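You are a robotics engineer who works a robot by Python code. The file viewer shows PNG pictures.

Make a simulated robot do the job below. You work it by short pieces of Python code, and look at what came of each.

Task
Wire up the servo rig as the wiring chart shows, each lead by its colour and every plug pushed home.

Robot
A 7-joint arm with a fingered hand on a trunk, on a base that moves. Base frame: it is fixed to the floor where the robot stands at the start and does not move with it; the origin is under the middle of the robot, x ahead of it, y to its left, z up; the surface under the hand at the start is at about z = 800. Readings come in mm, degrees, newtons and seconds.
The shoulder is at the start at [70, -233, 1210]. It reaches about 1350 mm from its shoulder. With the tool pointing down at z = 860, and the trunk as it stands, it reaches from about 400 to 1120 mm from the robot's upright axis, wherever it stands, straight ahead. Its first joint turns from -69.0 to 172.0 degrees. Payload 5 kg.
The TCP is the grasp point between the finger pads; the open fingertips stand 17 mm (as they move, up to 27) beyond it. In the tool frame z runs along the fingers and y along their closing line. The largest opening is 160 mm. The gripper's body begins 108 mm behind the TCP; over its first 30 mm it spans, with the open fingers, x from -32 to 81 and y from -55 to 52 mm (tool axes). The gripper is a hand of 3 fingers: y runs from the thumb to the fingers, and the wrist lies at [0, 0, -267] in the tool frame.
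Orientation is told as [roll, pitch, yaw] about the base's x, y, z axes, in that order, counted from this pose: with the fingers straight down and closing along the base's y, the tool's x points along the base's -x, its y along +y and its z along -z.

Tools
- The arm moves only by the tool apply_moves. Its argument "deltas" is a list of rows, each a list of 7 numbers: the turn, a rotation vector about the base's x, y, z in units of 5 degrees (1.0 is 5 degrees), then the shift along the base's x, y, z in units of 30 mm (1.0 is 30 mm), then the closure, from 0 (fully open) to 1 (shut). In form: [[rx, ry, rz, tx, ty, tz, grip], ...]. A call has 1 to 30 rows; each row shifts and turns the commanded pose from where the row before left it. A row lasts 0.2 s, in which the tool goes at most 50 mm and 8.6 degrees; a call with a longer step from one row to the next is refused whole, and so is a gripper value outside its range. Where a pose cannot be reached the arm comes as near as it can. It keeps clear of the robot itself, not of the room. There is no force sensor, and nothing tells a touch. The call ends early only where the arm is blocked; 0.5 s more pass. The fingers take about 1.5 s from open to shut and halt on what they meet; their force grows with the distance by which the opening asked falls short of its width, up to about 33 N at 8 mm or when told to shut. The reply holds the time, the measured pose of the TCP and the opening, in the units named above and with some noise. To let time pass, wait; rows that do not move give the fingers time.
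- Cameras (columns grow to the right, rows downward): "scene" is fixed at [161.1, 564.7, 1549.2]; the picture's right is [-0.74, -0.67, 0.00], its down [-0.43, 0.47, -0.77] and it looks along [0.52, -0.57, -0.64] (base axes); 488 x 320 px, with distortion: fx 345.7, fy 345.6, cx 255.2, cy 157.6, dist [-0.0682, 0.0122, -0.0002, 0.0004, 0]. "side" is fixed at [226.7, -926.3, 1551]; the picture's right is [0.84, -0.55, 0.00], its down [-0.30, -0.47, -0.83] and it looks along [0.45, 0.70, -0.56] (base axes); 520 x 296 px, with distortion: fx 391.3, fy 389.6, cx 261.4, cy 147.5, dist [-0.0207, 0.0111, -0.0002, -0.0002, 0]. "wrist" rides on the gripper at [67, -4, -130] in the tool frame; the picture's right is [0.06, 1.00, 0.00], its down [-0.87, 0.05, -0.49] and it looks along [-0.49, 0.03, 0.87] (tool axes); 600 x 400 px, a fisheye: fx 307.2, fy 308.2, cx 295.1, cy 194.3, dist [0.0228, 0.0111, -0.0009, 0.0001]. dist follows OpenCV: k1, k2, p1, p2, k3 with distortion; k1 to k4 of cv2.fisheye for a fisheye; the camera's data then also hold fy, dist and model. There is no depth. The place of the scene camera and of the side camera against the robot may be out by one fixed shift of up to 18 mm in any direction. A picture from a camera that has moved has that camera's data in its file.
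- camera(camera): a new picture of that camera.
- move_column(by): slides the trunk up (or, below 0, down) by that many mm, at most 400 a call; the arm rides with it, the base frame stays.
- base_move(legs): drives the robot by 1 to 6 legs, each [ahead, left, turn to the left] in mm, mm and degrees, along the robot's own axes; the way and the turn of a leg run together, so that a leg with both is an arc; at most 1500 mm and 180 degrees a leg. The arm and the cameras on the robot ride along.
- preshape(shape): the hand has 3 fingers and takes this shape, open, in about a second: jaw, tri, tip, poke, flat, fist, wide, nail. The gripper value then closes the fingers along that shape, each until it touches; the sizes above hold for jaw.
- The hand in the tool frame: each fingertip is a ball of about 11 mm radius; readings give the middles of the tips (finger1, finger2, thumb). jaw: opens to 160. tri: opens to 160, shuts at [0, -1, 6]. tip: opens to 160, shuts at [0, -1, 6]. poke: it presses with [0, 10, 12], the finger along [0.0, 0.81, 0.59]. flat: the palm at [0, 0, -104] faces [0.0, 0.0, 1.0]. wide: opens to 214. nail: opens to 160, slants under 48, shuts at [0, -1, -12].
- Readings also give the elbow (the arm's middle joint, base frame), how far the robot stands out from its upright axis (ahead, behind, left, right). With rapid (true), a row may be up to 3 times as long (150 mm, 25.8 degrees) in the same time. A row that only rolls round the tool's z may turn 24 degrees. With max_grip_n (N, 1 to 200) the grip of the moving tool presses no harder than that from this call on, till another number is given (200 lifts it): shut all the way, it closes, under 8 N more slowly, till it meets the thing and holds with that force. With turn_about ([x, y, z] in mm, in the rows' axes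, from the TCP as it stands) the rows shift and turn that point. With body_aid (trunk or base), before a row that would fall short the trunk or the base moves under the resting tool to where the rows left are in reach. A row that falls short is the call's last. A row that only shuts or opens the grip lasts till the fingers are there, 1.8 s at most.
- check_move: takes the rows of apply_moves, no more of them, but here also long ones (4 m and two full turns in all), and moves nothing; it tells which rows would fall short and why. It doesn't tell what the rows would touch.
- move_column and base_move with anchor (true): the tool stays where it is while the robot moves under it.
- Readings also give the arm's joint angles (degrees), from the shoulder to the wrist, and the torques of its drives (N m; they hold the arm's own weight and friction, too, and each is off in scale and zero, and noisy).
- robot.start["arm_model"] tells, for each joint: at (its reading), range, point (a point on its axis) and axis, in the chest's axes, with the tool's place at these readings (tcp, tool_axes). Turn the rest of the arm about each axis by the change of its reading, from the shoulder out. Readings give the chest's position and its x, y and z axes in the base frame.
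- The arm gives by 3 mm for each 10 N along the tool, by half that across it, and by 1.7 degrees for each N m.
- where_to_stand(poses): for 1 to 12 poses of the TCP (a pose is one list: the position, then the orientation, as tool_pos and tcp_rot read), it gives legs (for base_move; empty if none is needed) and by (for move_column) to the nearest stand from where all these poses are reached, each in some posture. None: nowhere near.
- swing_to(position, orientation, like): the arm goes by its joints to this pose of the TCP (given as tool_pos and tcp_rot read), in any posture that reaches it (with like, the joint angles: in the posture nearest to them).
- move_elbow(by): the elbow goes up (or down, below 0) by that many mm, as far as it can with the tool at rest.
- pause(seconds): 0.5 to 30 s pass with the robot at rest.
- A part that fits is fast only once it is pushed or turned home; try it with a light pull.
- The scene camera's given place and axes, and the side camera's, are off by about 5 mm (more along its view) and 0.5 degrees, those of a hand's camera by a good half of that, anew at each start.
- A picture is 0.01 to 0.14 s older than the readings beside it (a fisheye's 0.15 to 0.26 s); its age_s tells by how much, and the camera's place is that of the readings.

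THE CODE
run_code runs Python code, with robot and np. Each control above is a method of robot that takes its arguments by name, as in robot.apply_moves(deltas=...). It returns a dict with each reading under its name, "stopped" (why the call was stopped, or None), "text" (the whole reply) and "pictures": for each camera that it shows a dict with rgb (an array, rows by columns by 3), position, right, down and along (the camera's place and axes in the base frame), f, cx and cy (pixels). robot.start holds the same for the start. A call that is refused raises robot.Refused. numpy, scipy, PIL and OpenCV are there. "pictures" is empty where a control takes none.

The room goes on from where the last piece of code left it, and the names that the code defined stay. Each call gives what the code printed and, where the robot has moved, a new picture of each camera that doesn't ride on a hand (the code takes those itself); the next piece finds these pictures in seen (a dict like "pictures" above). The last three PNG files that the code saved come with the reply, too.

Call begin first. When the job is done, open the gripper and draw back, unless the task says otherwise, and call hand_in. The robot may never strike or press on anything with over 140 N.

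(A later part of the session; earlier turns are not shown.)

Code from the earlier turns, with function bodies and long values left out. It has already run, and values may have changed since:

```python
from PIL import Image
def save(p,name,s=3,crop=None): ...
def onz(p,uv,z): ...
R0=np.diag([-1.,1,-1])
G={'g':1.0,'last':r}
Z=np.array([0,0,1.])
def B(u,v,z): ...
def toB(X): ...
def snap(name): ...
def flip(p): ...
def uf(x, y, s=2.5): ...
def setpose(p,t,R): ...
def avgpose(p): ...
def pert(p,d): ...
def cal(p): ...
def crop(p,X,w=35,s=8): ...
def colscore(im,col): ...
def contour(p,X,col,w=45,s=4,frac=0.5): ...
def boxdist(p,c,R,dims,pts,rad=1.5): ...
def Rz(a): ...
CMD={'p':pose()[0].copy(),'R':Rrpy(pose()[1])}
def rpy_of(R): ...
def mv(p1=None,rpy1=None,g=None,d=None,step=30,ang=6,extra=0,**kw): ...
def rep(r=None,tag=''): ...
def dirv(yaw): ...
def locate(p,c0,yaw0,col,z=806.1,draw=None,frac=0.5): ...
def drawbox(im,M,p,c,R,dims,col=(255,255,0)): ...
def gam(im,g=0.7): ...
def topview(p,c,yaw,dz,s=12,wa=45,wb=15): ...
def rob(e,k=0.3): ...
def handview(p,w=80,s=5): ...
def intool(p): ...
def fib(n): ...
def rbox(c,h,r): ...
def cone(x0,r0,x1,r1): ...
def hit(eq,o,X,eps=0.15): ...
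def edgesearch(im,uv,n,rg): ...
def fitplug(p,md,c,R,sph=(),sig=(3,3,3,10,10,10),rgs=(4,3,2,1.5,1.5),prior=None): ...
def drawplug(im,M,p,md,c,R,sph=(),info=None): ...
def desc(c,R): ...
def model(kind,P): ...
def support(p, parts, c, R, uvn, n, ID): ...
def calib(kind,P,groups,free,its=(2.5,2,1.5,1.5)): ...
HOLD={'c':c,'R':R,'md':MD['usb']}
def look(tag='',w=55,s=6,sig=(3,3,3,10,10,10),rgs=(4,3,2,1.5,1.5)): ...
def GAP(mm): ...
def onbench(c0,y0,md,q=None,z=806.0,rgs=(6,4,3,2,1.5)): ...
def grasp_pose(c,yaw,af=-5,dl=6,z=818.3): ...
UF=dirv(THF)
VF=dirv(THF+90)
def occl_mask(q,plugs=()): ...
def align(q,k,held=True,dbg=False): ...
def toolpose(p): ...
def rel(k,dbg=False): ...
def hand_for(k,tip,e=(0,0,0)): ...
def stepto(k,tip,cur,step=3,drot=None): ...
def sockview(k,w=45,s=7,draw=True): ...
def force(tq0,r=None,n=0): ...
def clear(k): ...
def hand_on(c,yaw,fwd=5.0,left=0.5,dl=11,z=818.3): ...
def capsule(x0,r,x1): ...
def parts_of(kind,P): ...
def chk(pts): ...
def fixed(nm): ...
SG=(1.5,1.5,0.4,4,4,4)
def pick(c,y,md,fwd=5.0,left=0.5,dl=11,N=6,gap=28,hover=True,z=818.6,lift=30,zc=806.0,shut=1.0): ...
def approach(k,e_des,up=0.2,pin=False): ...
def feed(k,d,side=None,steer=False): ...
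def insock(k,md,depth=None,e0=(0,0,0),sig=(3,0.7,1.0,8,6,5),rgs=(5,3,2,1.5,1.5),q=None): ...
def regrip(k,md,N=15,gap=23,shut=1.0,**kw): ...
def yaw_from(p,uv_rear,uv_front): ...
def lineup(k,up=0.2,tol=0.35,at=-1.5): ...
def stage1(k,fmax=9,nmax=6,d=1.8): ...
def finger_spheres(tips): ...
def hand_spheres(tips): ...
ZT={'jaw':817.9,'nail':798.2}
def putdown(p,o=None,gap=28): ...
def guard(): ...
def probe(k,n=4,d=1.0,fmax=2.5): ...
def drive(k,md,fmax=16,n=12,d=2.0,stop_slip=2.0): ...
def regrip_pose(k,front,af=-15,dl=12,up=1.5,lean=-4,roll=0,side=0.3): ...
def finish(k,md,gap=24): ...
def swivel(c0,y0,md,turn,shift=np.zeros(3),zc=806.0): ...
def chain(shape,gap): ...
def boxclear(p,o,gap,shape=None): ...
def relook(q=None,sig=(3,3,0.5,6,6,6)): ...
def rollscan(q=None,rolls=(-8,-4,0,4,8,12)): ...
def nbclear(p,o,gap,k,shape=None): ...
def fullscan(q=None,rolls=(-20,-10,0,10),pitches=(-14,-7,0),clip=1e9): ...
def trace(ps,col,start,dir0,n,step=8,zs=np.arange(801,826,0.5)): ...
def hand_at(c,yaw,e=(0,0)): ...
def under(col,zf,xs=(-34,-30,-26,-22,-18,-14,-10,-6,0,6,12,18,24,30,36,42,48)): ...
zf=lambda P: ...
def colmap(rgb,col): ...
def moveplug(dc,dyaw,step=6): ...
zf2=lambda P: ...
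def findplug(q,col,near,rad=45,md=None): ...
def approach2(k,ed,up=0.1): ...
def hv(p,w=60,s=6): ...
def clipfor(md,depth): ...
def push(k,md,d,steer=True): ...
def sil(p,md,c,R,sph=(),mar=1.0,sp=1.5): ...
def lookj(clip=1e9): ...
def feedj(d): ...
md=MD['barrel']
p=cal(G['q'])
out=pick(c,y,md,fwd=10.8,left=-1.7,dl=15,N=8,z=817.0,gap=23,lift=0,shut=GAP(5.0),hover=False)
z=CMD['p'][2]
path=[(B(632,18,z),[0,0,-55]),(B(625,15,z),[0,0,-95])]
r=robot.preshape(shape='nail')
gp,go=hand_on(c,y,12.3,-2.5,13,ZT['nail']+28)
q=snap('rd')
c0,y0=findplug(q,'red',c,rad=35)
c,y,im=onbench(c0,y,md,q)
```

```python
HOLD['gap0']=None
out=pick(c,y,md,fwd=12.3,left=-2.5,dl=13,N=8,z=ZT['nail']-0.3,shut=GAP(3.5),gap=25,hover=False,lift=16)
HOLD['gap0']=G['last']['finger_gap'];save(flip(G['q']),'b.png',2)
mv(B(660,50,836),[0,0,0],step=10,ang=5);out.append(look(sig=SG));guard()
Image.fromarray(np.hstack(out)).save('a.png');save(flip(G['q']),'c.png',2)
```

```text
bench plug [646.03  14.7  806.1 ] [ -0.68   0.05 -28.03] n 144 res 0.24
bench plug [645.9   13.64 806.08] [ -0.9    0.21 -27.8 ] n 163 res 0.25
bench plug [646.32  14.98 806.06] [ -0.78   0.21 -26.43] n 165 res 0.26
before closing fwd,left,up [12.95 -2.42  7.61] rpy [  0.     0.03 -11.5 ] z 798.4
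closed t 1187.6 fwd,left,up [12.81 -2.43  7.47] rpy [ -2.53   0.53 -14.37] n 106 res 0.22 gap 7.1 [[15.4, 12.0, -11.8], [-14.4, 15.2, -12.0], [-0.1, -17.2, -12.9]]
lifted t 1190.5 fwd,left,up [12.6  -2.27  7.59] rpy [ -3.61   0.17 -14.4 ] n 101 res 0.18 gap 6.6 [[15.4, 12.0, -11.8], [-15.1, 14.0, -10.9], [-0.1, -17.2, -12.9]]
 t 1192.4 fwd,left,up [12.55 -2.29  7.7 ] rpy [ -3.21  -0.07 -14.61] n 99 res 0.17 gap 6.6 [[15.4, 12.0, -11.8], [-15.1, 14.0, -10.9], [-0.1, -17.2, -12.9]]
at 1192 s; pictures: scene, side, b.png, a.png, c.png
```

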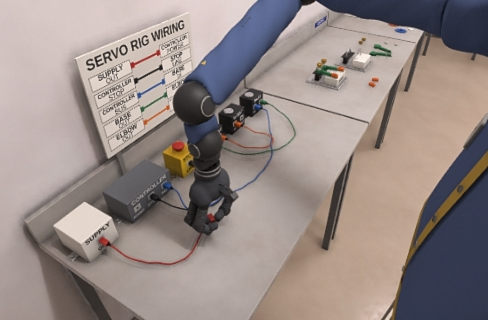

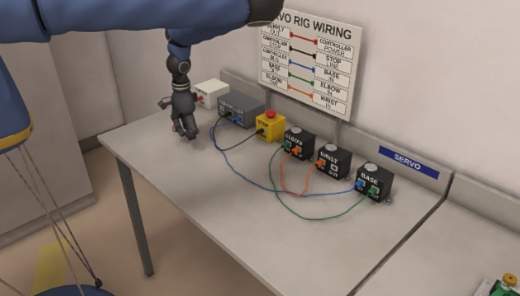

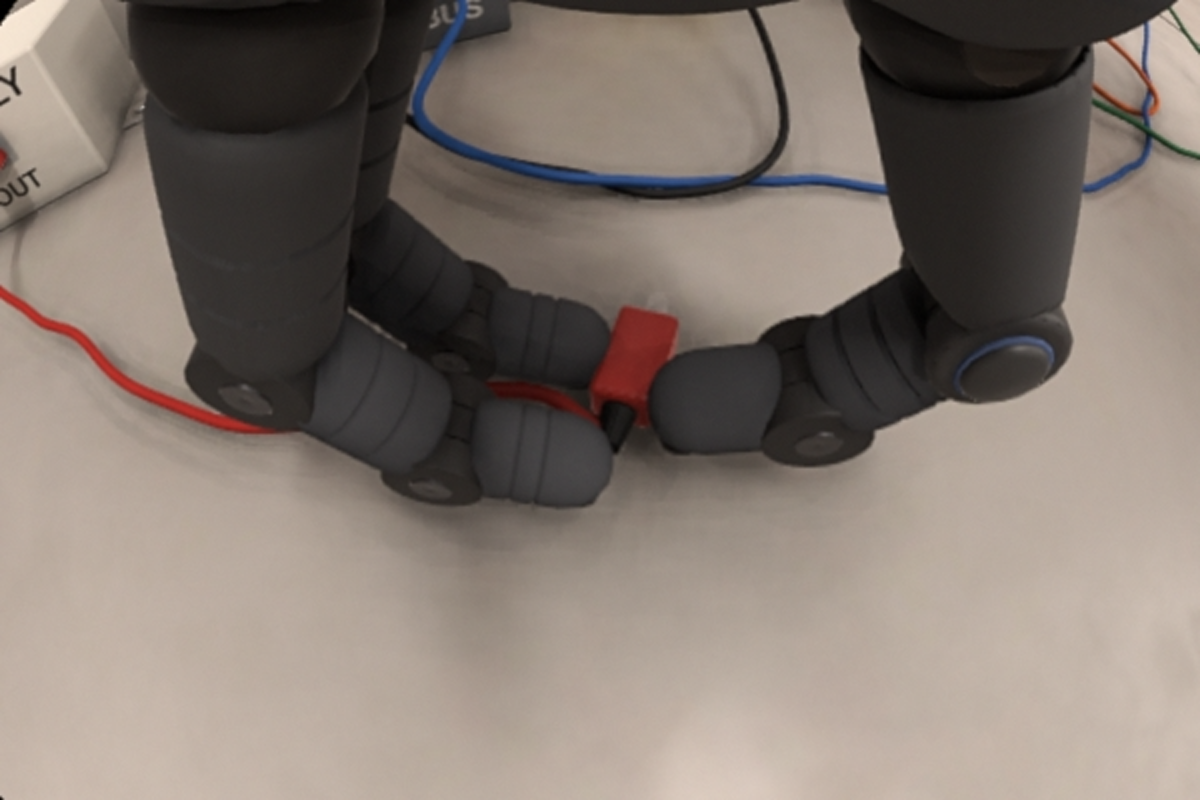

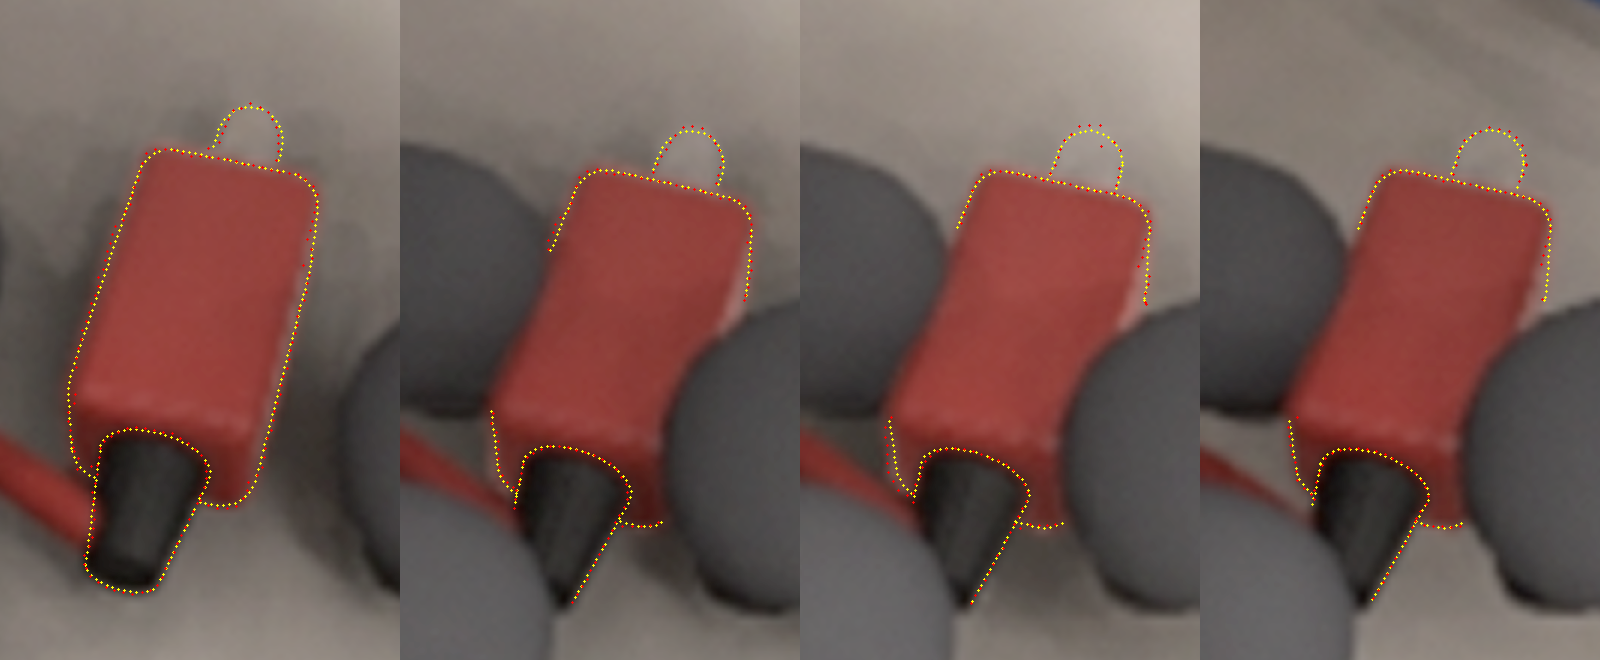

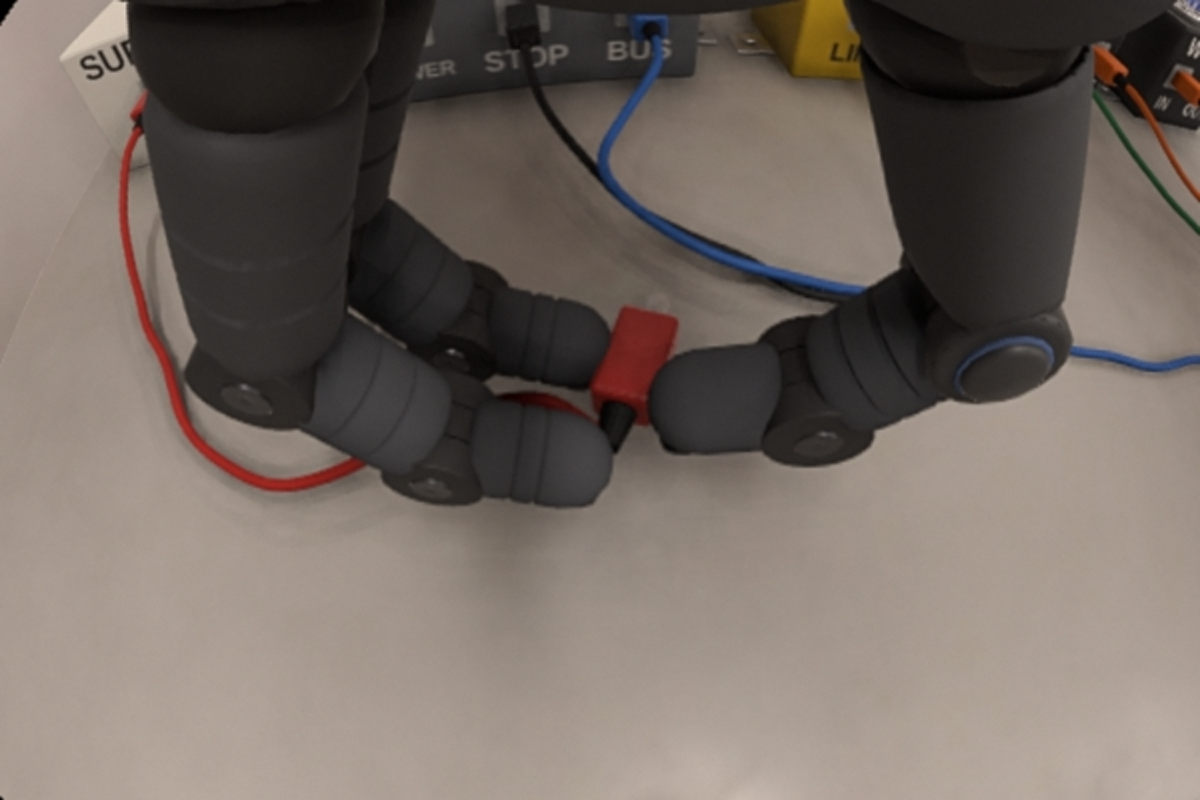

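```python
k='pow'
for e in ([-3,-2,0],[-10,-2,0],[-14,-2,0],[-18,-2,0],[-16,-4,0]):
    for dep in (5,9.5):
        t,o=hand_for(k,[dep,0,0],e);print(e,dep,toB(t),o,boxclear(t,o,7),nbclear(t,o,7,'cstop'),nbclear(t,o,20,'cstop'))
mv(B(730,95,838),[-5,0,18],step=12,ang=5);out=[look(sig=SG)];guard()
t,o=hand_for(k,[-45,0,2],[-16,-2.5,0]);mv(t,o,step=12,ang=5);out.append(look(sig=SG));guard()
Image.fromarray(np.hstack(out)).save('a.png');save(flip(G['q']),'c.png',2)
```

```text
[-3, -2, 0] 5 [842.4  119.41 832.59] [-0.28 -1.93 25.74] -0.9 (np.float64(-3.0), np.float64(2.4)) (np.float64(-7.5), np.float64(-1.4))
[-3, -2, 0] 9.5 [846.9  119.4  832.59] [-0.28 -1.93 25.74] -5.2 (np.float64(-3.0), np.float64(4.0)) (np.float64(-7.5), np.float64(1.0))
[-10, -2, 0] 5 [842.39 118.48 832.76] [-7.06 -0.17 25.62] 0.9 (np.float64(1.3), np.float64(6.5)) (np.float64(-1.8), np.float64(3.6))
[-10, -2, 0] 9.5 [846.89 118.47 832.76] [-7.06 -0.17 25.62] -3.3 (np.float64(1.3), np.float64(7.9)) (np.float64(-1.8), np.float64(5.4))
[-14, -2, 0] 5 [842.38 117.96 832.9 ] [-10.93   0.83  25.45] 1.6 (np.float64(4.0), np.float64(9.2)) (np.float64(1.5), np.float64(6.6))
[-14, -2, 0] 9.5 [846.88 117.95 832.9 ] [-10.93   0.83  25.45] -2.8 (np.float64(4.0), np.float64(10.4)) (np.float64(1.5), np.float64(8.2))
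[-18, -2, 0] 5 [842.38 117.45 833.09] [-14.8    1.81  25.22] 2.5 (np.float64(6.8), np.float64(11.9)) (np.float64(4.8), np.float64(9.8))
[-18, -2, 0] 9.5 [846.88 117.44 833.09] [-14.8    1.81  25.22] -1.8 (np.float64(6.8), np.float64(13.0)) (np.float64(4.8), np.float64(11.2))
[-16, -4, 0] 5 [842.7  117.71 831.78] [-13.36  -0.62  25.34] 3.3 (np.float64(4.7), np.float64(9.8)) (np.float64(2.3), np.float64(7.3))
[-16, -4, 0] 9.5 [847.2  117.7  831.78] [-13.36  -0.62  25.34] -1.1 (np.float64(4.7), np.float64(10.8)) (np.float64(2.3), np.float64(8.8))
 t 1194.7 fwd,left,up [12.61 -2.26  7.68] rpy [ -2.5   -0.27 -14.42] n 97 res 0.15 gap 6.5 [[15.4, 12.0, -11.8], [-15.1, 14.0, -10.9], [-0.1, -17.2, -12.9]]
 t 1196.8 fwd,left,up [12.46 -2.37  8.04] rpy [ -1.94  -0.7  -14.79] n 105 res 0.17 gap 6.5 [[15.4, 12.0, -11.8], [-15.1, 14.0, -10.9], [-0.1, -17.2, -12.9]]
at 1197 s; pictures: scene, side, a.png, c.png
```

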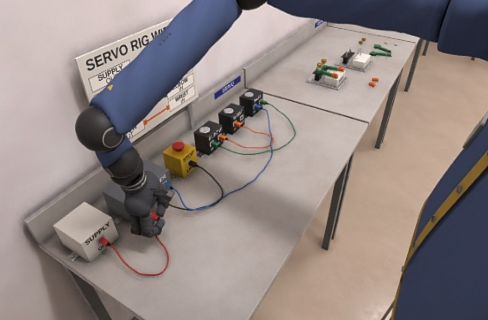

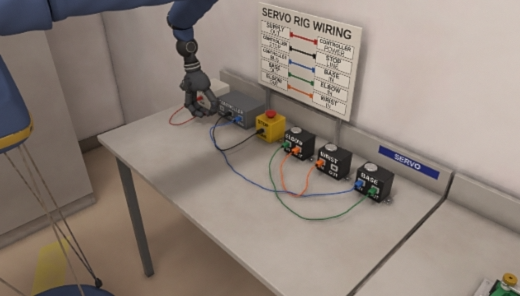

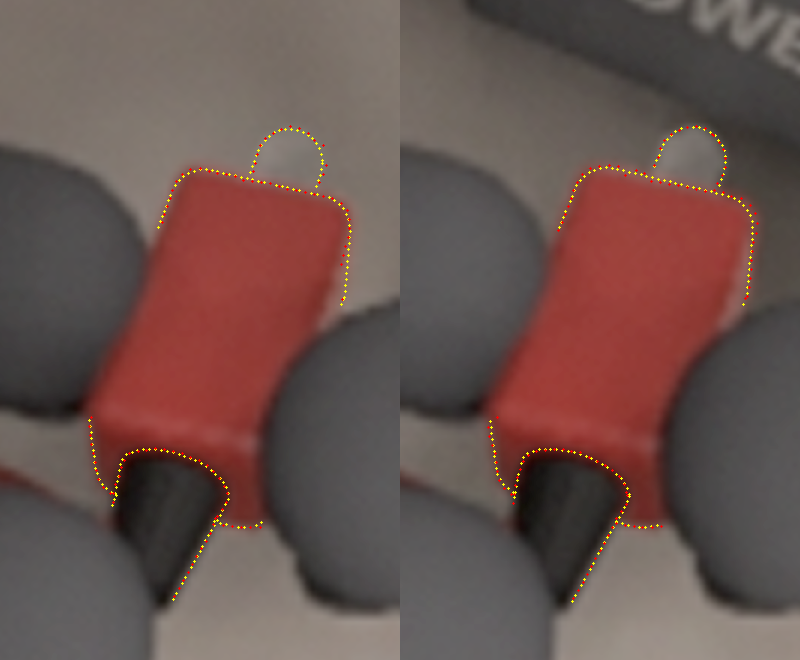

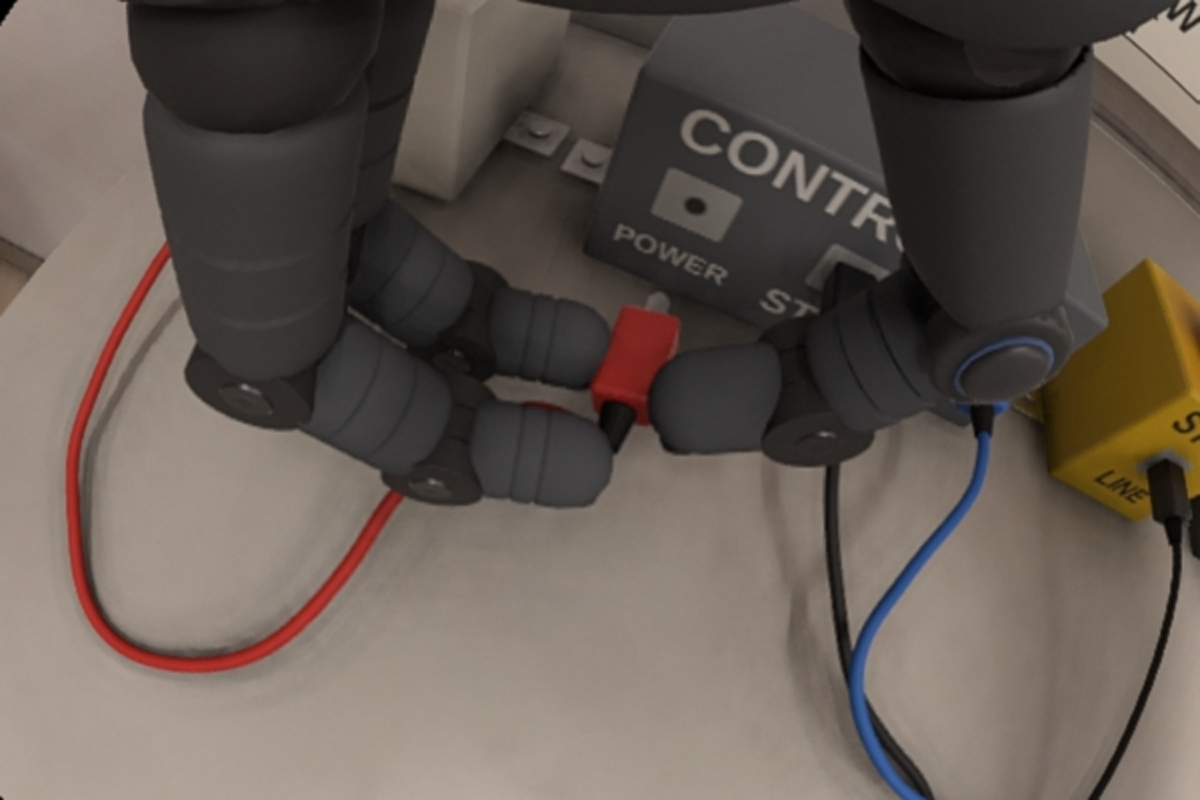

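```python
ed=[-14,-3.5,-1];G['upp']=7.7;out=[]
t,o=hand_for(k,[-25,0,0.5],ed);mv(t,o,step=12,ang=5);out.append(lookj()[:630]);guard()
t,o=hand_for(k,[-10,0,0],ed);mv(t,o,step=8,ang=4);out.append(lookj()[:630]);tip,e=rel(k);guard()
G['H0']=(HOLD['c'].copy(),HOLD['R'].copy());tq=[]
for at in (-3,-1):
    stepto(k,[at,0,0],tip,step=5);G['q']=snap('t');tip,e=rel(k);out.append(sockview(k));guard();tq.append(G['last']['joint torques'])
G['tq0']=np.mean(tq,0);G['tip']=tip;G['e']=e
Image.fromarray(np.hstack(out)).save('a.png')
t,o=hand_for(k,[5,0,0],e);print(boxclear(t,o,7),nbclear(t,o,7,'cstop'))
```

```text
t 1198.1 fwd,left,up [12.78 -2.44  7.72] rpy [ -1.63  -1.54 -14.99] n 104 res 0.18 gap 6.5 [[15.4, 12.0, -11.8], [-15.1, 14.0, -10.9], [-0.1, -17.2, -12.9]]
 t 1199.4 fwd,left,up [12.8  -2.41  7.72] rpy [ -2.74  -1.74 -14.96] n 103 res 0.19 gap 6.5 [[15.4, 12.0, -11.8], [-15.1, 14.0, -10.9], [-0.1, -17.2, -12.9]]
   tip(fwd,left,up) [-9.8   0.2   0.46] rpy [-15.19  -3.86  -0.88] | hand-cmd [0.21 0.1  0.3 ] al [ 0.05 -0.21 -1.29] 0.14 26009 tq [50.45, 4.67, 16.88, -5.26, 0.03, 0.29, -0.76]
   tip(fwd,left,up) [-2.97 -0.1   0.46] rpy [-15.22  -3.81  -0.84] | hand-cmd [ 0.24 -0.03  0.79] al [-0.41  0.83 -0.62] 0.16 21308 tq [51.23, 3.03, 17.07, -4.75, 0.08, 0.36, -0.7]
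   tip(fwd,left,up) [-0.28  0.08 -0.08] rpy [-15.21  -3.85  -0.86] | hand-cmd [0.96 0.07 0.68] al [0.09 0.87 0.62] 0.18 20563 tq [51.43, 3.59, 17.46, -6.24, 0.04, 0.33, -0.81]
2.8 (np.float64(4.9), np.float64(9.9))
at 1202 s; pictures: scene, side, a.png
```

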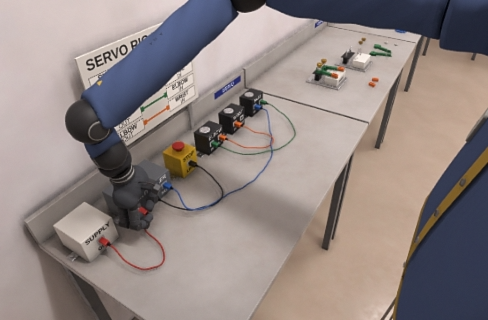

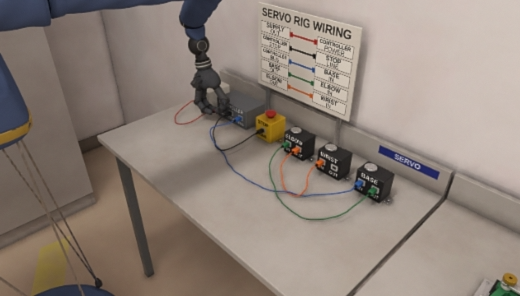

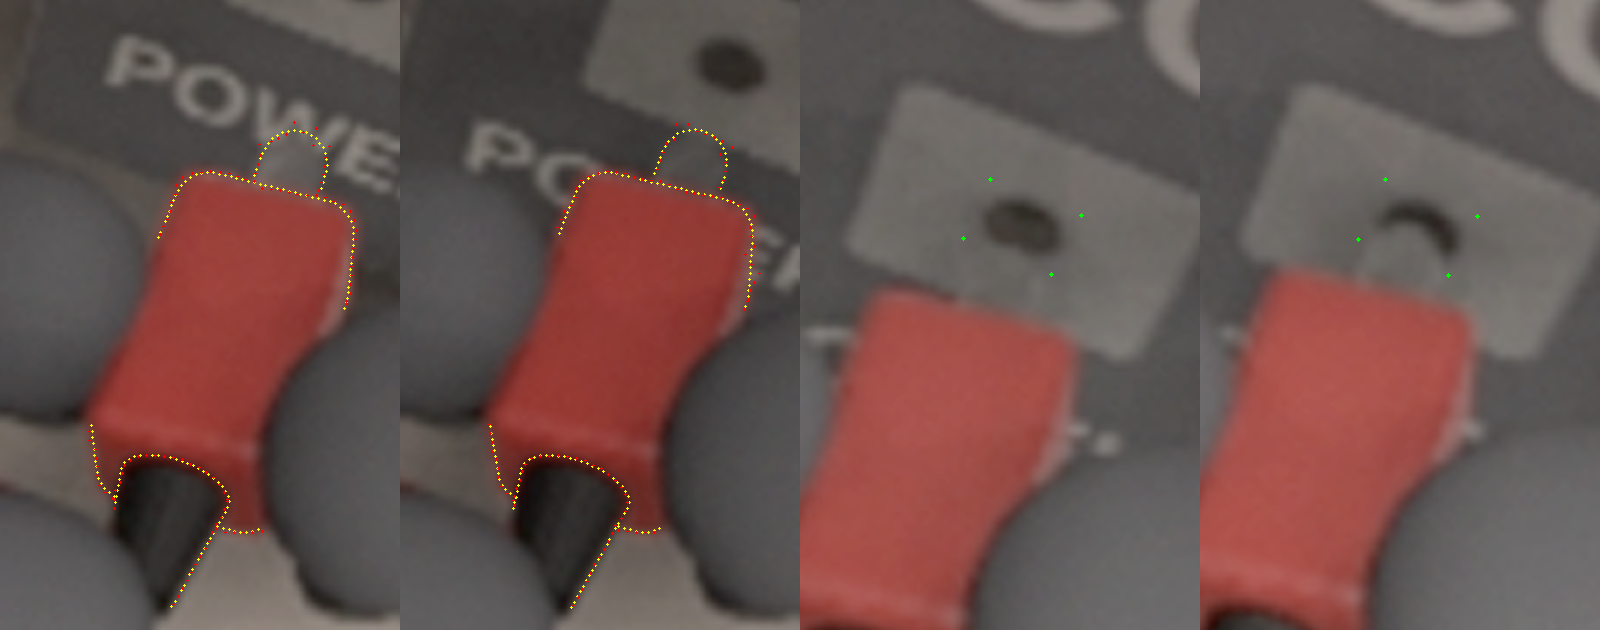

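```python
out=[]
for d in (1.5,1.5,1.5,1.5,1.5):
    out.append(feedj(d));guard();bc=boxclear(G['t'],rpy_of(G['Rt']@R0),7);print('  box',bc)
    if G['F'][0]>6.5 or bc<1.5: break
G['upp']=None;G['depth']=G['tip'][0];im=insock(k,md,G['depth'],G['e']);print(*desc(HOLD['c'],HOLD['R']))
Image.fromarray(np.hstack(out[:2]+out[-1:]+[im[:630]])).save('a.png')
```

```text
tip(fwd,left,up) [ 0.61  0.45 -0.07] rpy [-15.2   -3.88  -0.83] | hand-cmd [0.36 0.47 0.63] al [-0.53 -0.17 -0.77] 0.19 18158 tq [52.14, 3.56, 17.53, -5.79, 0.47, 0.05, -0.83]
  F [ 1.35  0.67 -0.29] 6.5
  box 7.1
   tip(fwd,left,up) [1.99 0.98 0.16] rpy [-15.17  -3.89  -0.85] | hand-cmd [0.24 1.24 0.82] al [ 0.15  0.22 -0.41] 0.19 17545 tq [52.88, 4.5, 17.82, -6.69, 0.68, -0.27, -0.83]
  F [ 2.71  0.8  -0.41] 6.1
  box 5.8
   tip(fwd,left,up) [ 2.99  0.59 -0.36] rpy [-15.23  -3.87  -0.81] | hand-cmd [-0.26  1.31  0.39] al [-0.19  0.14 -0.04] 0.19 17293 tq [53.49, 3.68, 17.21, -7.11, 0.87, -0.66, -0.9]
  F [ 4.15  0.82 -1.01] 6.1
  box 4.7
   tip(fwd,left,up) [ 3.79  0.23 -0.17] rpy [-15.22  -3.91  -0.85] | hand-cmd [-0.95  1.26  0.38] al [0.45 0.41 0.08] 0.2 17419 tq [54.92, 5.46, 17.36, -9.04, 0.75, -1.23, -0.78]
  F [ 6.16 -0.05 -0.44] 6.1
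  box 3.9
   tip(fwd,left,up) [ 4.62  0.38 -0.02] rpy [-15.27  -3.85  -0.86] | hand-cmd [-1.63  1.53  0.48] al [-0.05 -0.16 -0.02] 0.2 16072 tq [55.72, 4.66, 17.8, -10.25, 1.19, -1.57, -0.8]
  F [ 7.71  0.75 -0.51] 5.6
  box 3.1
in pow depth 4.09 front -5.40 [-0.05 -0.05] rpy [-15.29  -5.24  -1.7 ] n 82 res 0.15 h-c [-1.63  1.55  0.5 ] gap 5.6 F [7.8 0.8 0.7] tips [[-19.8, 17.4, -1.5], [-26.9, -15.1, 7.0]]
fwd,left,up [12.27 -2.47  7.47] rpy [ -2.78  -2.91 -16.07]
at 1207 s; pictures: scene, side, a.png
```

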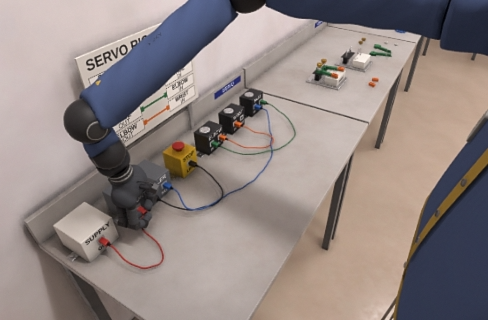

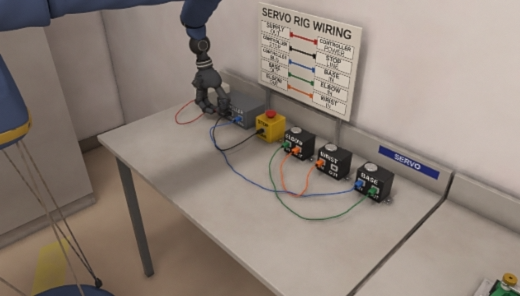

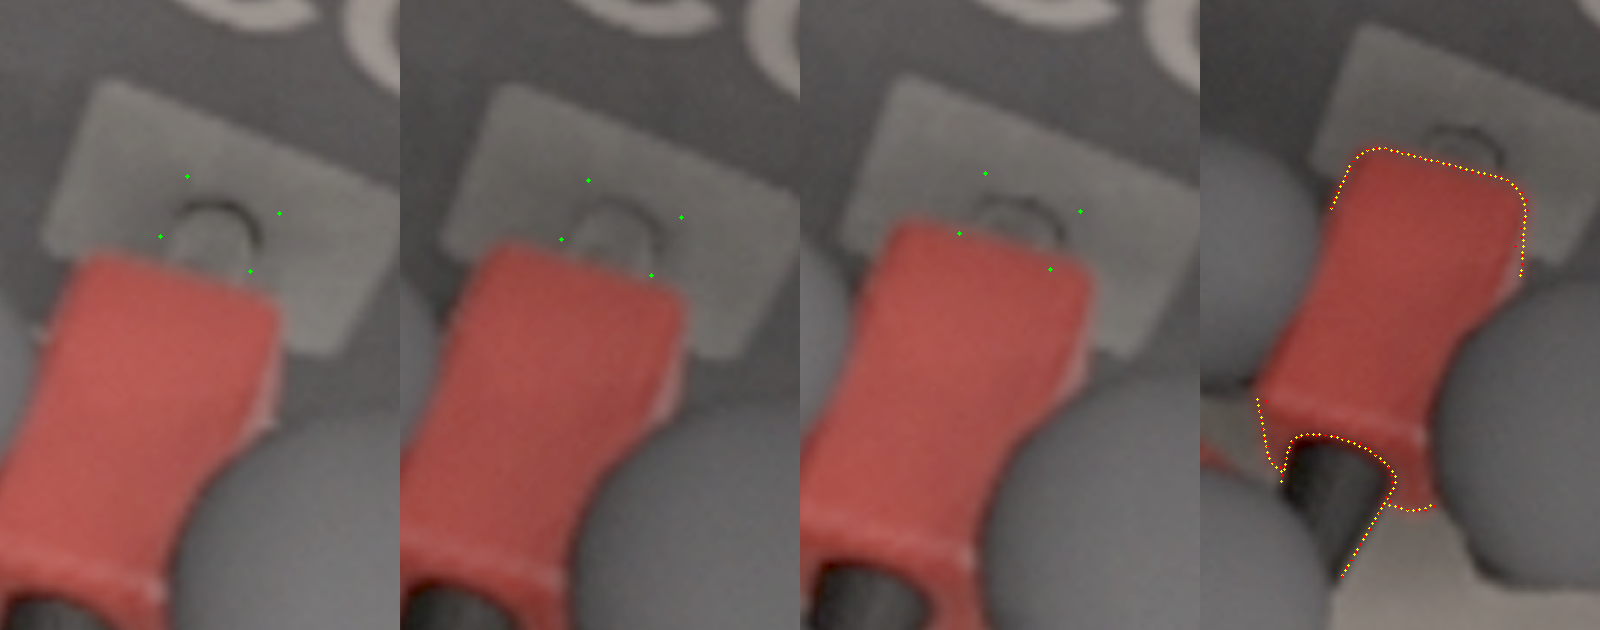

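```python
out=[]
for i in range(3):
    e=G['e'];mv(d=UF*0.8+Z*np.clip(-e[1]*0.3,-1,1.3)+VF*np.clip(e[2]*0.35,-0.6,0.6),step=2);out.append(insock(k,md,G['depth']+0.5,G['e']*[1,0.6,0.6]))
    bc=boxclear(G['t'],rpy_of(G['Rt']@R0),7);print('  box',bc,*desc(HOLD['c'],HOLD['R']))
    if G['depth']>5.5 or bc<1.2 or G['F'][0]>11: break
Image.fromarray(np.hstack(out)).save('a.png')
for kw in (dict(af=-15.5,dl=12,up=1.5,lean=-5,roll=-15),dict(af=-15.5,dl=10,up=1.5,lean=-6,roll=-17)):
    for fr,gap in ((G['front'],19),(0,4)):
        t,o=regrip_pose(k,fr,**kw);print(kw,round(fr,1),gap,boxclear(t,o,gap),nbclear(t,o,gap,'cstop'),o)
```

```text
in pow depth 4.53 front -4.96 [-0.09  0.02] rpy [-15.28  -5.08  -1.14] n 82 res 0.14 h-c [-2.05  1.79 -0.37] gap 5.6 F [9.3 0.5 1.2] tips [[-19.4, 17.1, -1.1], [-26.5, -15.5, 7.5]]
  box 2.8 fwd,left,up [12.35 -2.31  7.23] rpy [ -2.79  -2.85 -15.56]
in pow depth 5.04 front -4.44 [-0.06  0.04] rpy [-14.24  -2.48  -0.6 ] n 74 res 0.13 h-c [-2.21  1.93 -0.23] gap 5.5 F [ 9.4 -0.1  1.6] tips [[-18.8, 16.8, 0.4], [-25.8, -15.8, 8.9]]
  box 2.4 fwd,left,up [12.2  -2.02  6.71] rpy [ -1.87  -0.53 -14.5 ]
in pow depth 5.63 front -3.85 [-0.1  -0.01] rpy [-14.3   -0.85   1.02] n 64 res 0.15 h-c [-2.28  1.26 -0.06] gap 5.4 F [10.5 -0.9  2.4] tips [[-18.1, 16.0, 1.3], [-25.3, -15.4, 9.7]]
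  box 1.9 fwd,left,up [12.14 -1.57  6.35] rpy [ -1.88   0.64 -12.69]
{'af': -15.5, 'dl': 12, 'up': 1.5, 'lean': -5, 'roll': -15} -3.9 19 6.9 (np.float64(2.8), np.float64(7.2)) [-15.69  -1.81  22.71]
{'af': -15.5, 'dl': 12, 'up': 1.5, 'lean': -5, 'roll': -15} 0 4 3.2 (np.float64(5.7), np.float64(10.8)) [-15.69  -1.81  22.71]
{'af': -15.5, 'dl': 10, 'up': 1.5, 'lean': -6, 'roll': -17} -3.9 19 8.2 (np.float64(4.4), np.float64(8.6)) [-17.75  -3.01  20.69]
{'af': -15.5, 'dl': 10, 'up': 1.5, 'lean': -6, 'roll': -17} 0 4 3.3 (np.float64(6.9), np.float64(11.6)) [-17.75  -3.01  20.69]
at 1210 s; pictures: scene, side, a.png
```

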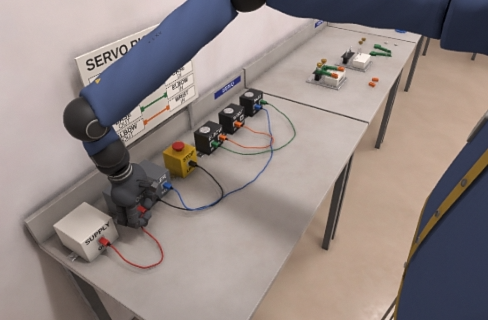

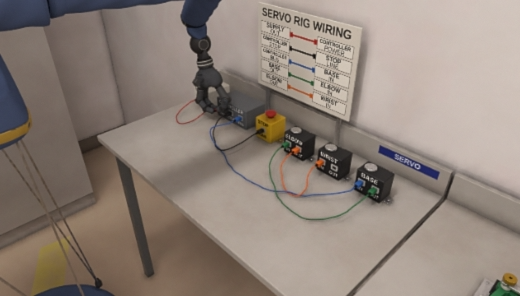

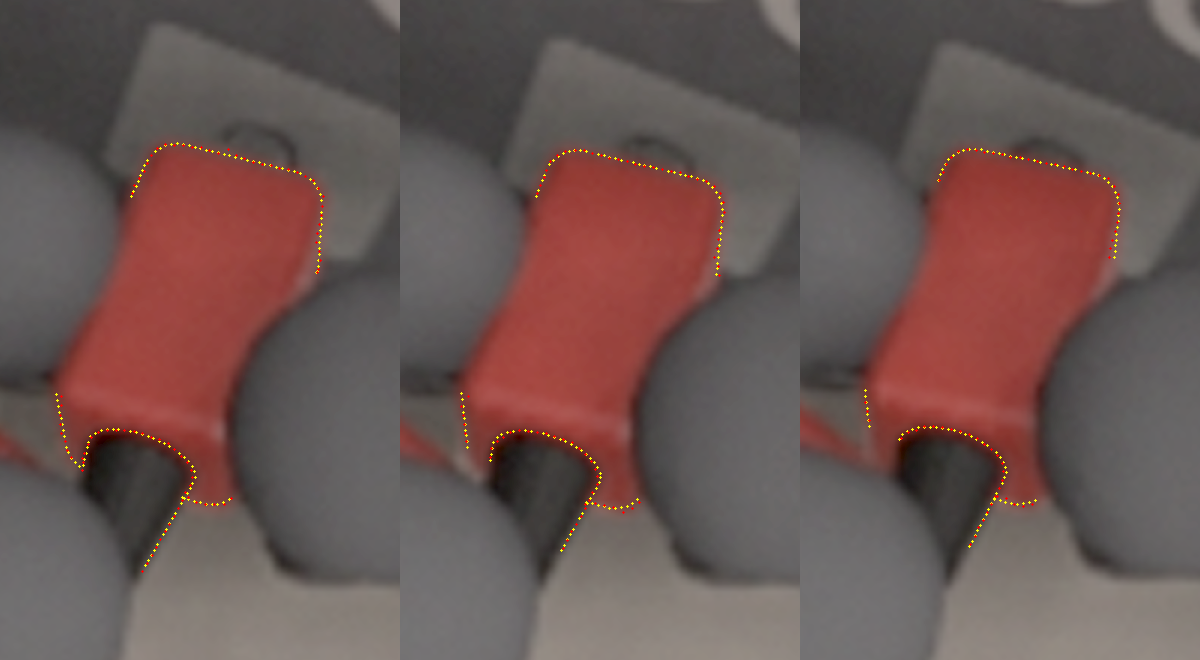

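```python
mv(d=-UF*2.5-Z*0.5)
out=regrip(k,md,N=14,gap=19,af=-15.7,dl=11,up=1.2,lean=-5,roll=-15,side=0.3)
Image.fromarray(np.hstack(out)).save('a.png');save(flip(G['q']),'c.png',2)
```

```text
in pow depth 5.43 front -4.05 [-0.23  0.1 ] rpy [-16.99  -1.69  -0.1 ] n 151 res 0.18 h-c [0.38 0.82 0.57] gap 19.7 F [-0.1 -0.1  0.6] tips [[-19.0, 21.7, 1.2], [-23.6, -22.4, 11.0]]
in pow depth 5.27 front -4.21 [-0.15  0.1 ] rpy [-16.74  -3.1   -0.25] n 152 res 0.21 h-c [1.61 1.23 1.4 ] gap 19.5 F [0.3 0.1 0.4] tips [[-19.7, 22.8, -3.6], [-27.0, -20.5, 7.8]]
in pow depth 5.17 front -4.31 [-0.09  0.11] rpy [-17.03  -3.43  -0.39] n 151 res 0.20 h-c [0.81 1.43 0.37] gap 19.6 F [ 0.1 -0.2 -0.2] tips [[-21.9, 22.6, -5.5], [-29.2, -20.8, 6.0]]
in pow depth 5.08 front -4.41 [0.06 0.02] rpy [-18.85  -3.25  -2.25] n 82 res 0.19 h-c [0.64 1.38 0.31] gap 3.2 F [1.1 0.3 1.1] tips [[-21.4, 17.2, -3.7], [-31.1, -14.2, 5.3]]
at 1217 s; pictures: scene, side, a.png, c.png
```

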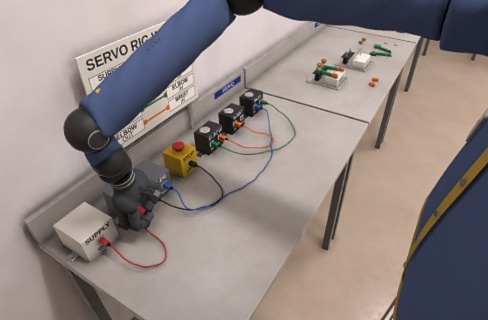

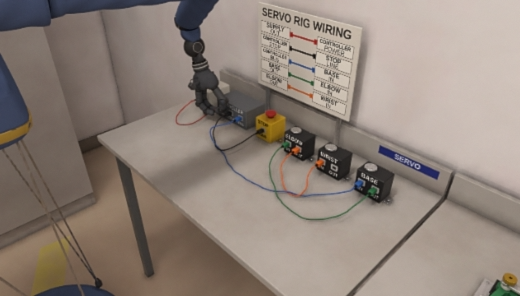

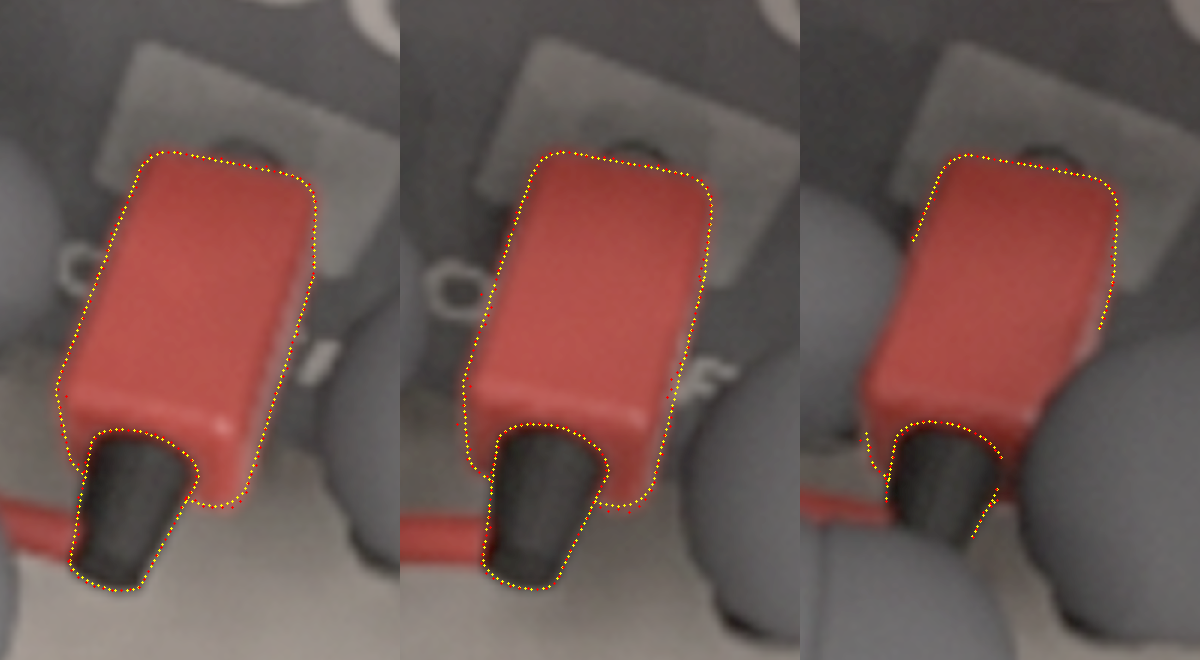

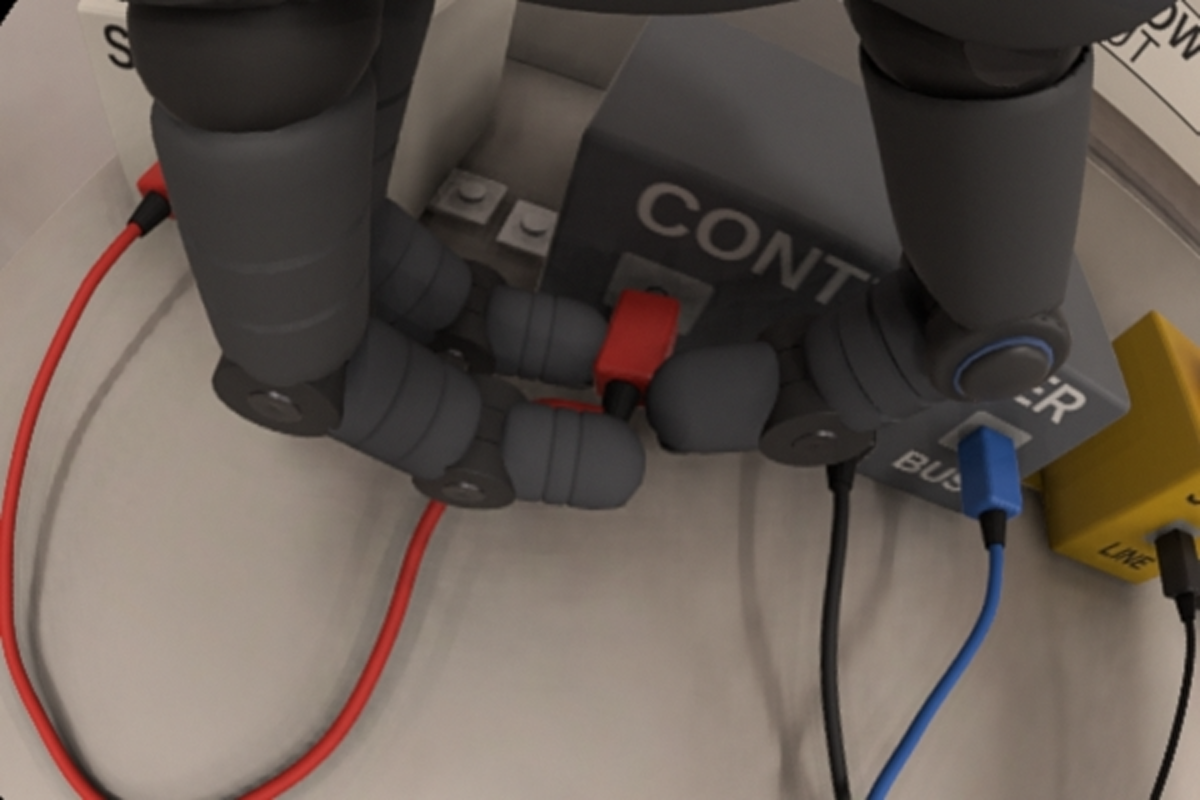

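```python
out=drive(k,md,fmax=21,stop_slip=3,d=1.8)
print(boxclear(G['t'],rpy_of(G['Rt']@R0),4))
Image.fromarray(np.hstack(out)).save('a.png')
```

```text
in pow depth 5.18 front -4.30 [0.05 0.  ] rpy [-18.9   -3.47  -2.5 ] n 82 res 0.15 h-c [0.63 1.46 0.39] gap 2.7 F [1.3 0.1 0.7] tips [[-21.4, 17.2, -3.6], [-31.1, -14.1, 5.4]]
in pow depth 5.32 front -4.17 [-0.01 -0.03] rpy [-19.27  -3.18  -2.07] n 63 res 0.13 h-c [-0.76  1.55  0.26] gap 1.5 F [ 7.  -1.2  0.1] tips [[-20.5, 15.0, -3.7], [-30.9, -13.0, 6.0]]
in pow depth 5.45 front -4.04 [-0.02  0.  ] rpy [-19.92  -3.15  -1.36] n 68 res 0.17 h-c [-2.18  1.69 -0.42] gap 1.5 F [10.  -1.3  1.2] tips [[-21.1, 16.4, -4.1], [-30.5, -13.6, 6.2]]
in pow depth 7.56 front -1.92 [-0.04  0.01] rpy [-20.38  -1.1   -0.22] n 67 res 0.12 h-c [-1.61  1.31 -0.42] gap 1.5 F [ 7.8 -2.   2.4] tips [[-18.7, 15.5, -3.4], [-28.1, -14.4, 7.0]]
in pow depth 9.31 front -0.18 [-0.1  0. ] rpy [-19.95  -1.63  -0.52] n 67 res 0.14 h-c [-1.83  1.46 -0.61] gap 1.5 F [ 8.6 -1.4  2.4] tips [[-17.1, 15.6, -3.3], [-26.5, -14.4, 7.0]]
in pow depth 9.56 front 0.08 [-0.13  0.02] rpy [-19.72  -0.09  -0.2 ] n 68 res 0.16 h-c [-3.35  1.56 -0.09] gap 1.6 F [12.3 -1.4  1.3] tips [[-16.9, 15.5, -2.3], [-26.2, -14.5, 8.0]]
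in pow depth 9.61 front 0.12 [-0.21  0.03] rpy [-19.96  -0.01  -0.13] n 67 res 0.17 h-c [-4.85  1.47 -0.23] gap 1.5 F [17.5 -0.9  0.9] tips [[-16.6, 15.4, -2.4], [-25.9, -14.6, 7.8]]
stop: slip 2.1 home 3
3.5
at 1224 s; pictures: scene, side, a.png
```

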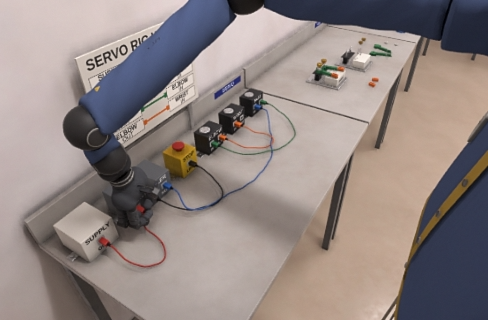

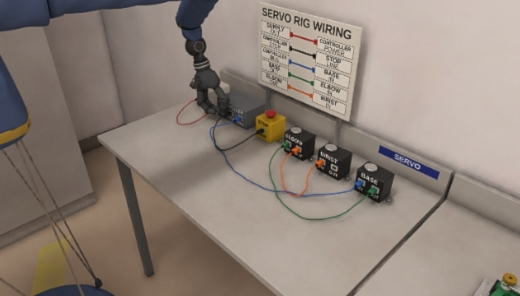

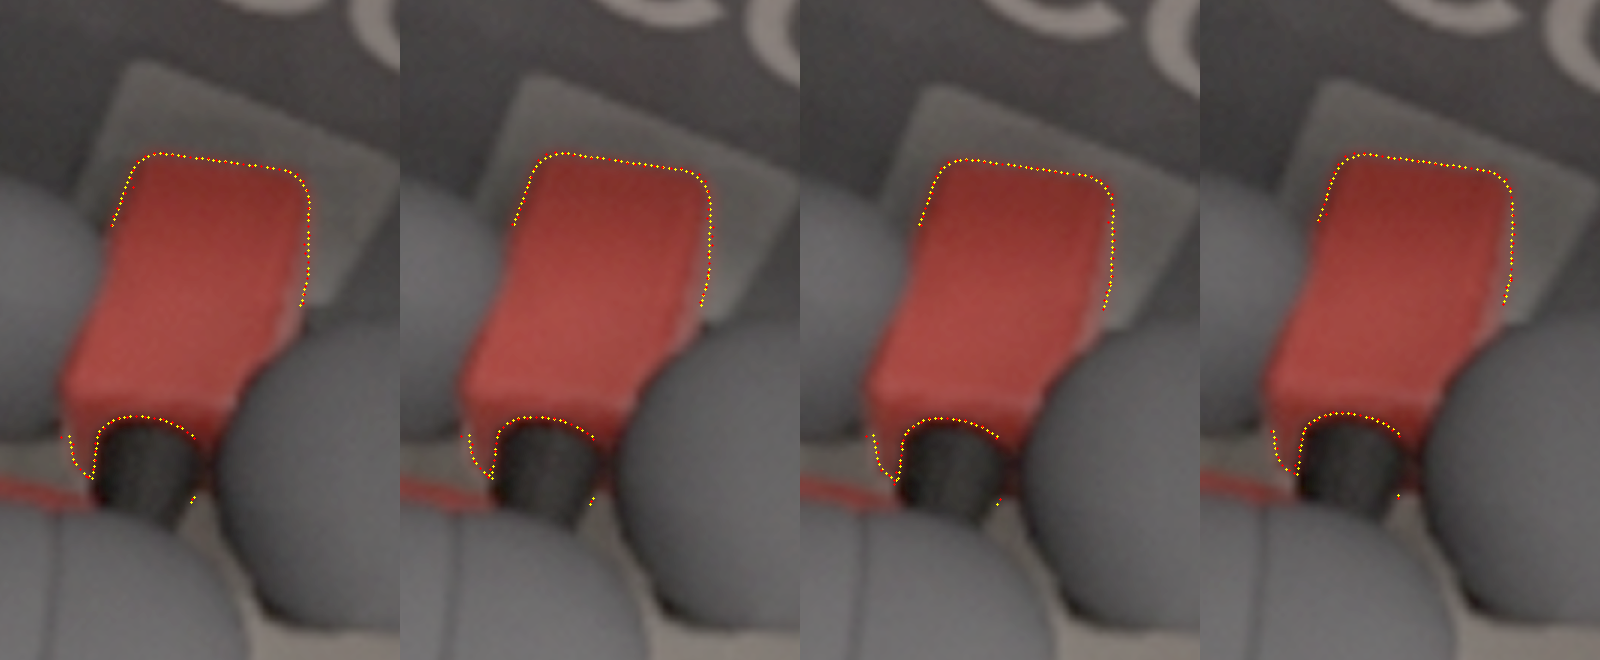

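```python
out=finish(k,md,gap=21)
Image.fromarray(np.hstack(out)).save('a.png')
mv(B(770,130,930),[0,0,11],GAP(100),ang=6)
q=snap('ov6');save(flip(q),'b.png',2.5)
```

```text
in pow depth 9.57 front 0.09 [-0.21  0.08] rpy [-20.24  -0.12  -0.06] n 67 res 0.14 h-c [-0.58  1.4  -0.11] gap 1.6 F [ 3.5 -2.4  2.4] tips [[-17.2, 15.3, -2.3], [-26.7, -14.7, 8.0]]
in pow depth 9.61 front 0.13 [-0.22  0.02] rpy [-19.38   0.18  -0.01] n 67 res 0.16 h-c [ 0.88  1.29 -0.07] gap 1.1 F [-0.1 -2.7  1.6] tips [[-17.5, 15.2, -2.3], [-27.0, -14.8, 8.0]]
in pow depth 9.72 front 0.24 [-0.16 -0.02] rpy [-19.74  -0.11   0.12] n 68 res 0.13 h-c [ 1.63  1.22 -0.03] gap 1.1 F [-0.7 -2.3  2.3] tips [[-17.5, 15.1, -2.3], [-27.0, -14.8, 8.0]]
in pow depth 9.72 front 0.23 [-0.32  0.01] rpy [-20.37   0.06   0.07] n 66 res 0.15 h-c [2.06 0.72 0.21] gap 0.5 F [-2.6 -2.6  3.1] tips [[-17.6, 14.6, -2.9], [-27.5, -14.5, 7.3]]
in pow depth 9.46 front -0.03 [-0.2   0.13] rpy [-21.51  -0.24   0.59] n 141 res 0.19 h-c [1.14 0.28 0.61] gap 21.3 F [ 0.2 -0.2  1.4] tips [[-18.8, 19.3, -3.0], [-26.8, -24.5, 10.0]]
in pow depth 9.67 front 0.19 [-0.18  0.05] rpy [-21.71  -0.48   0.65] n 119 res 0.23 h-c [-1.12  2.38  1.48] gap 21.3 F [-0.2  0.   1.1] tips [[-27.0, 21.4, 27.9], [-35.1, -22.5, 40.8]]
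at 1236 s; pictures: scene, side, a.png, b.png
```

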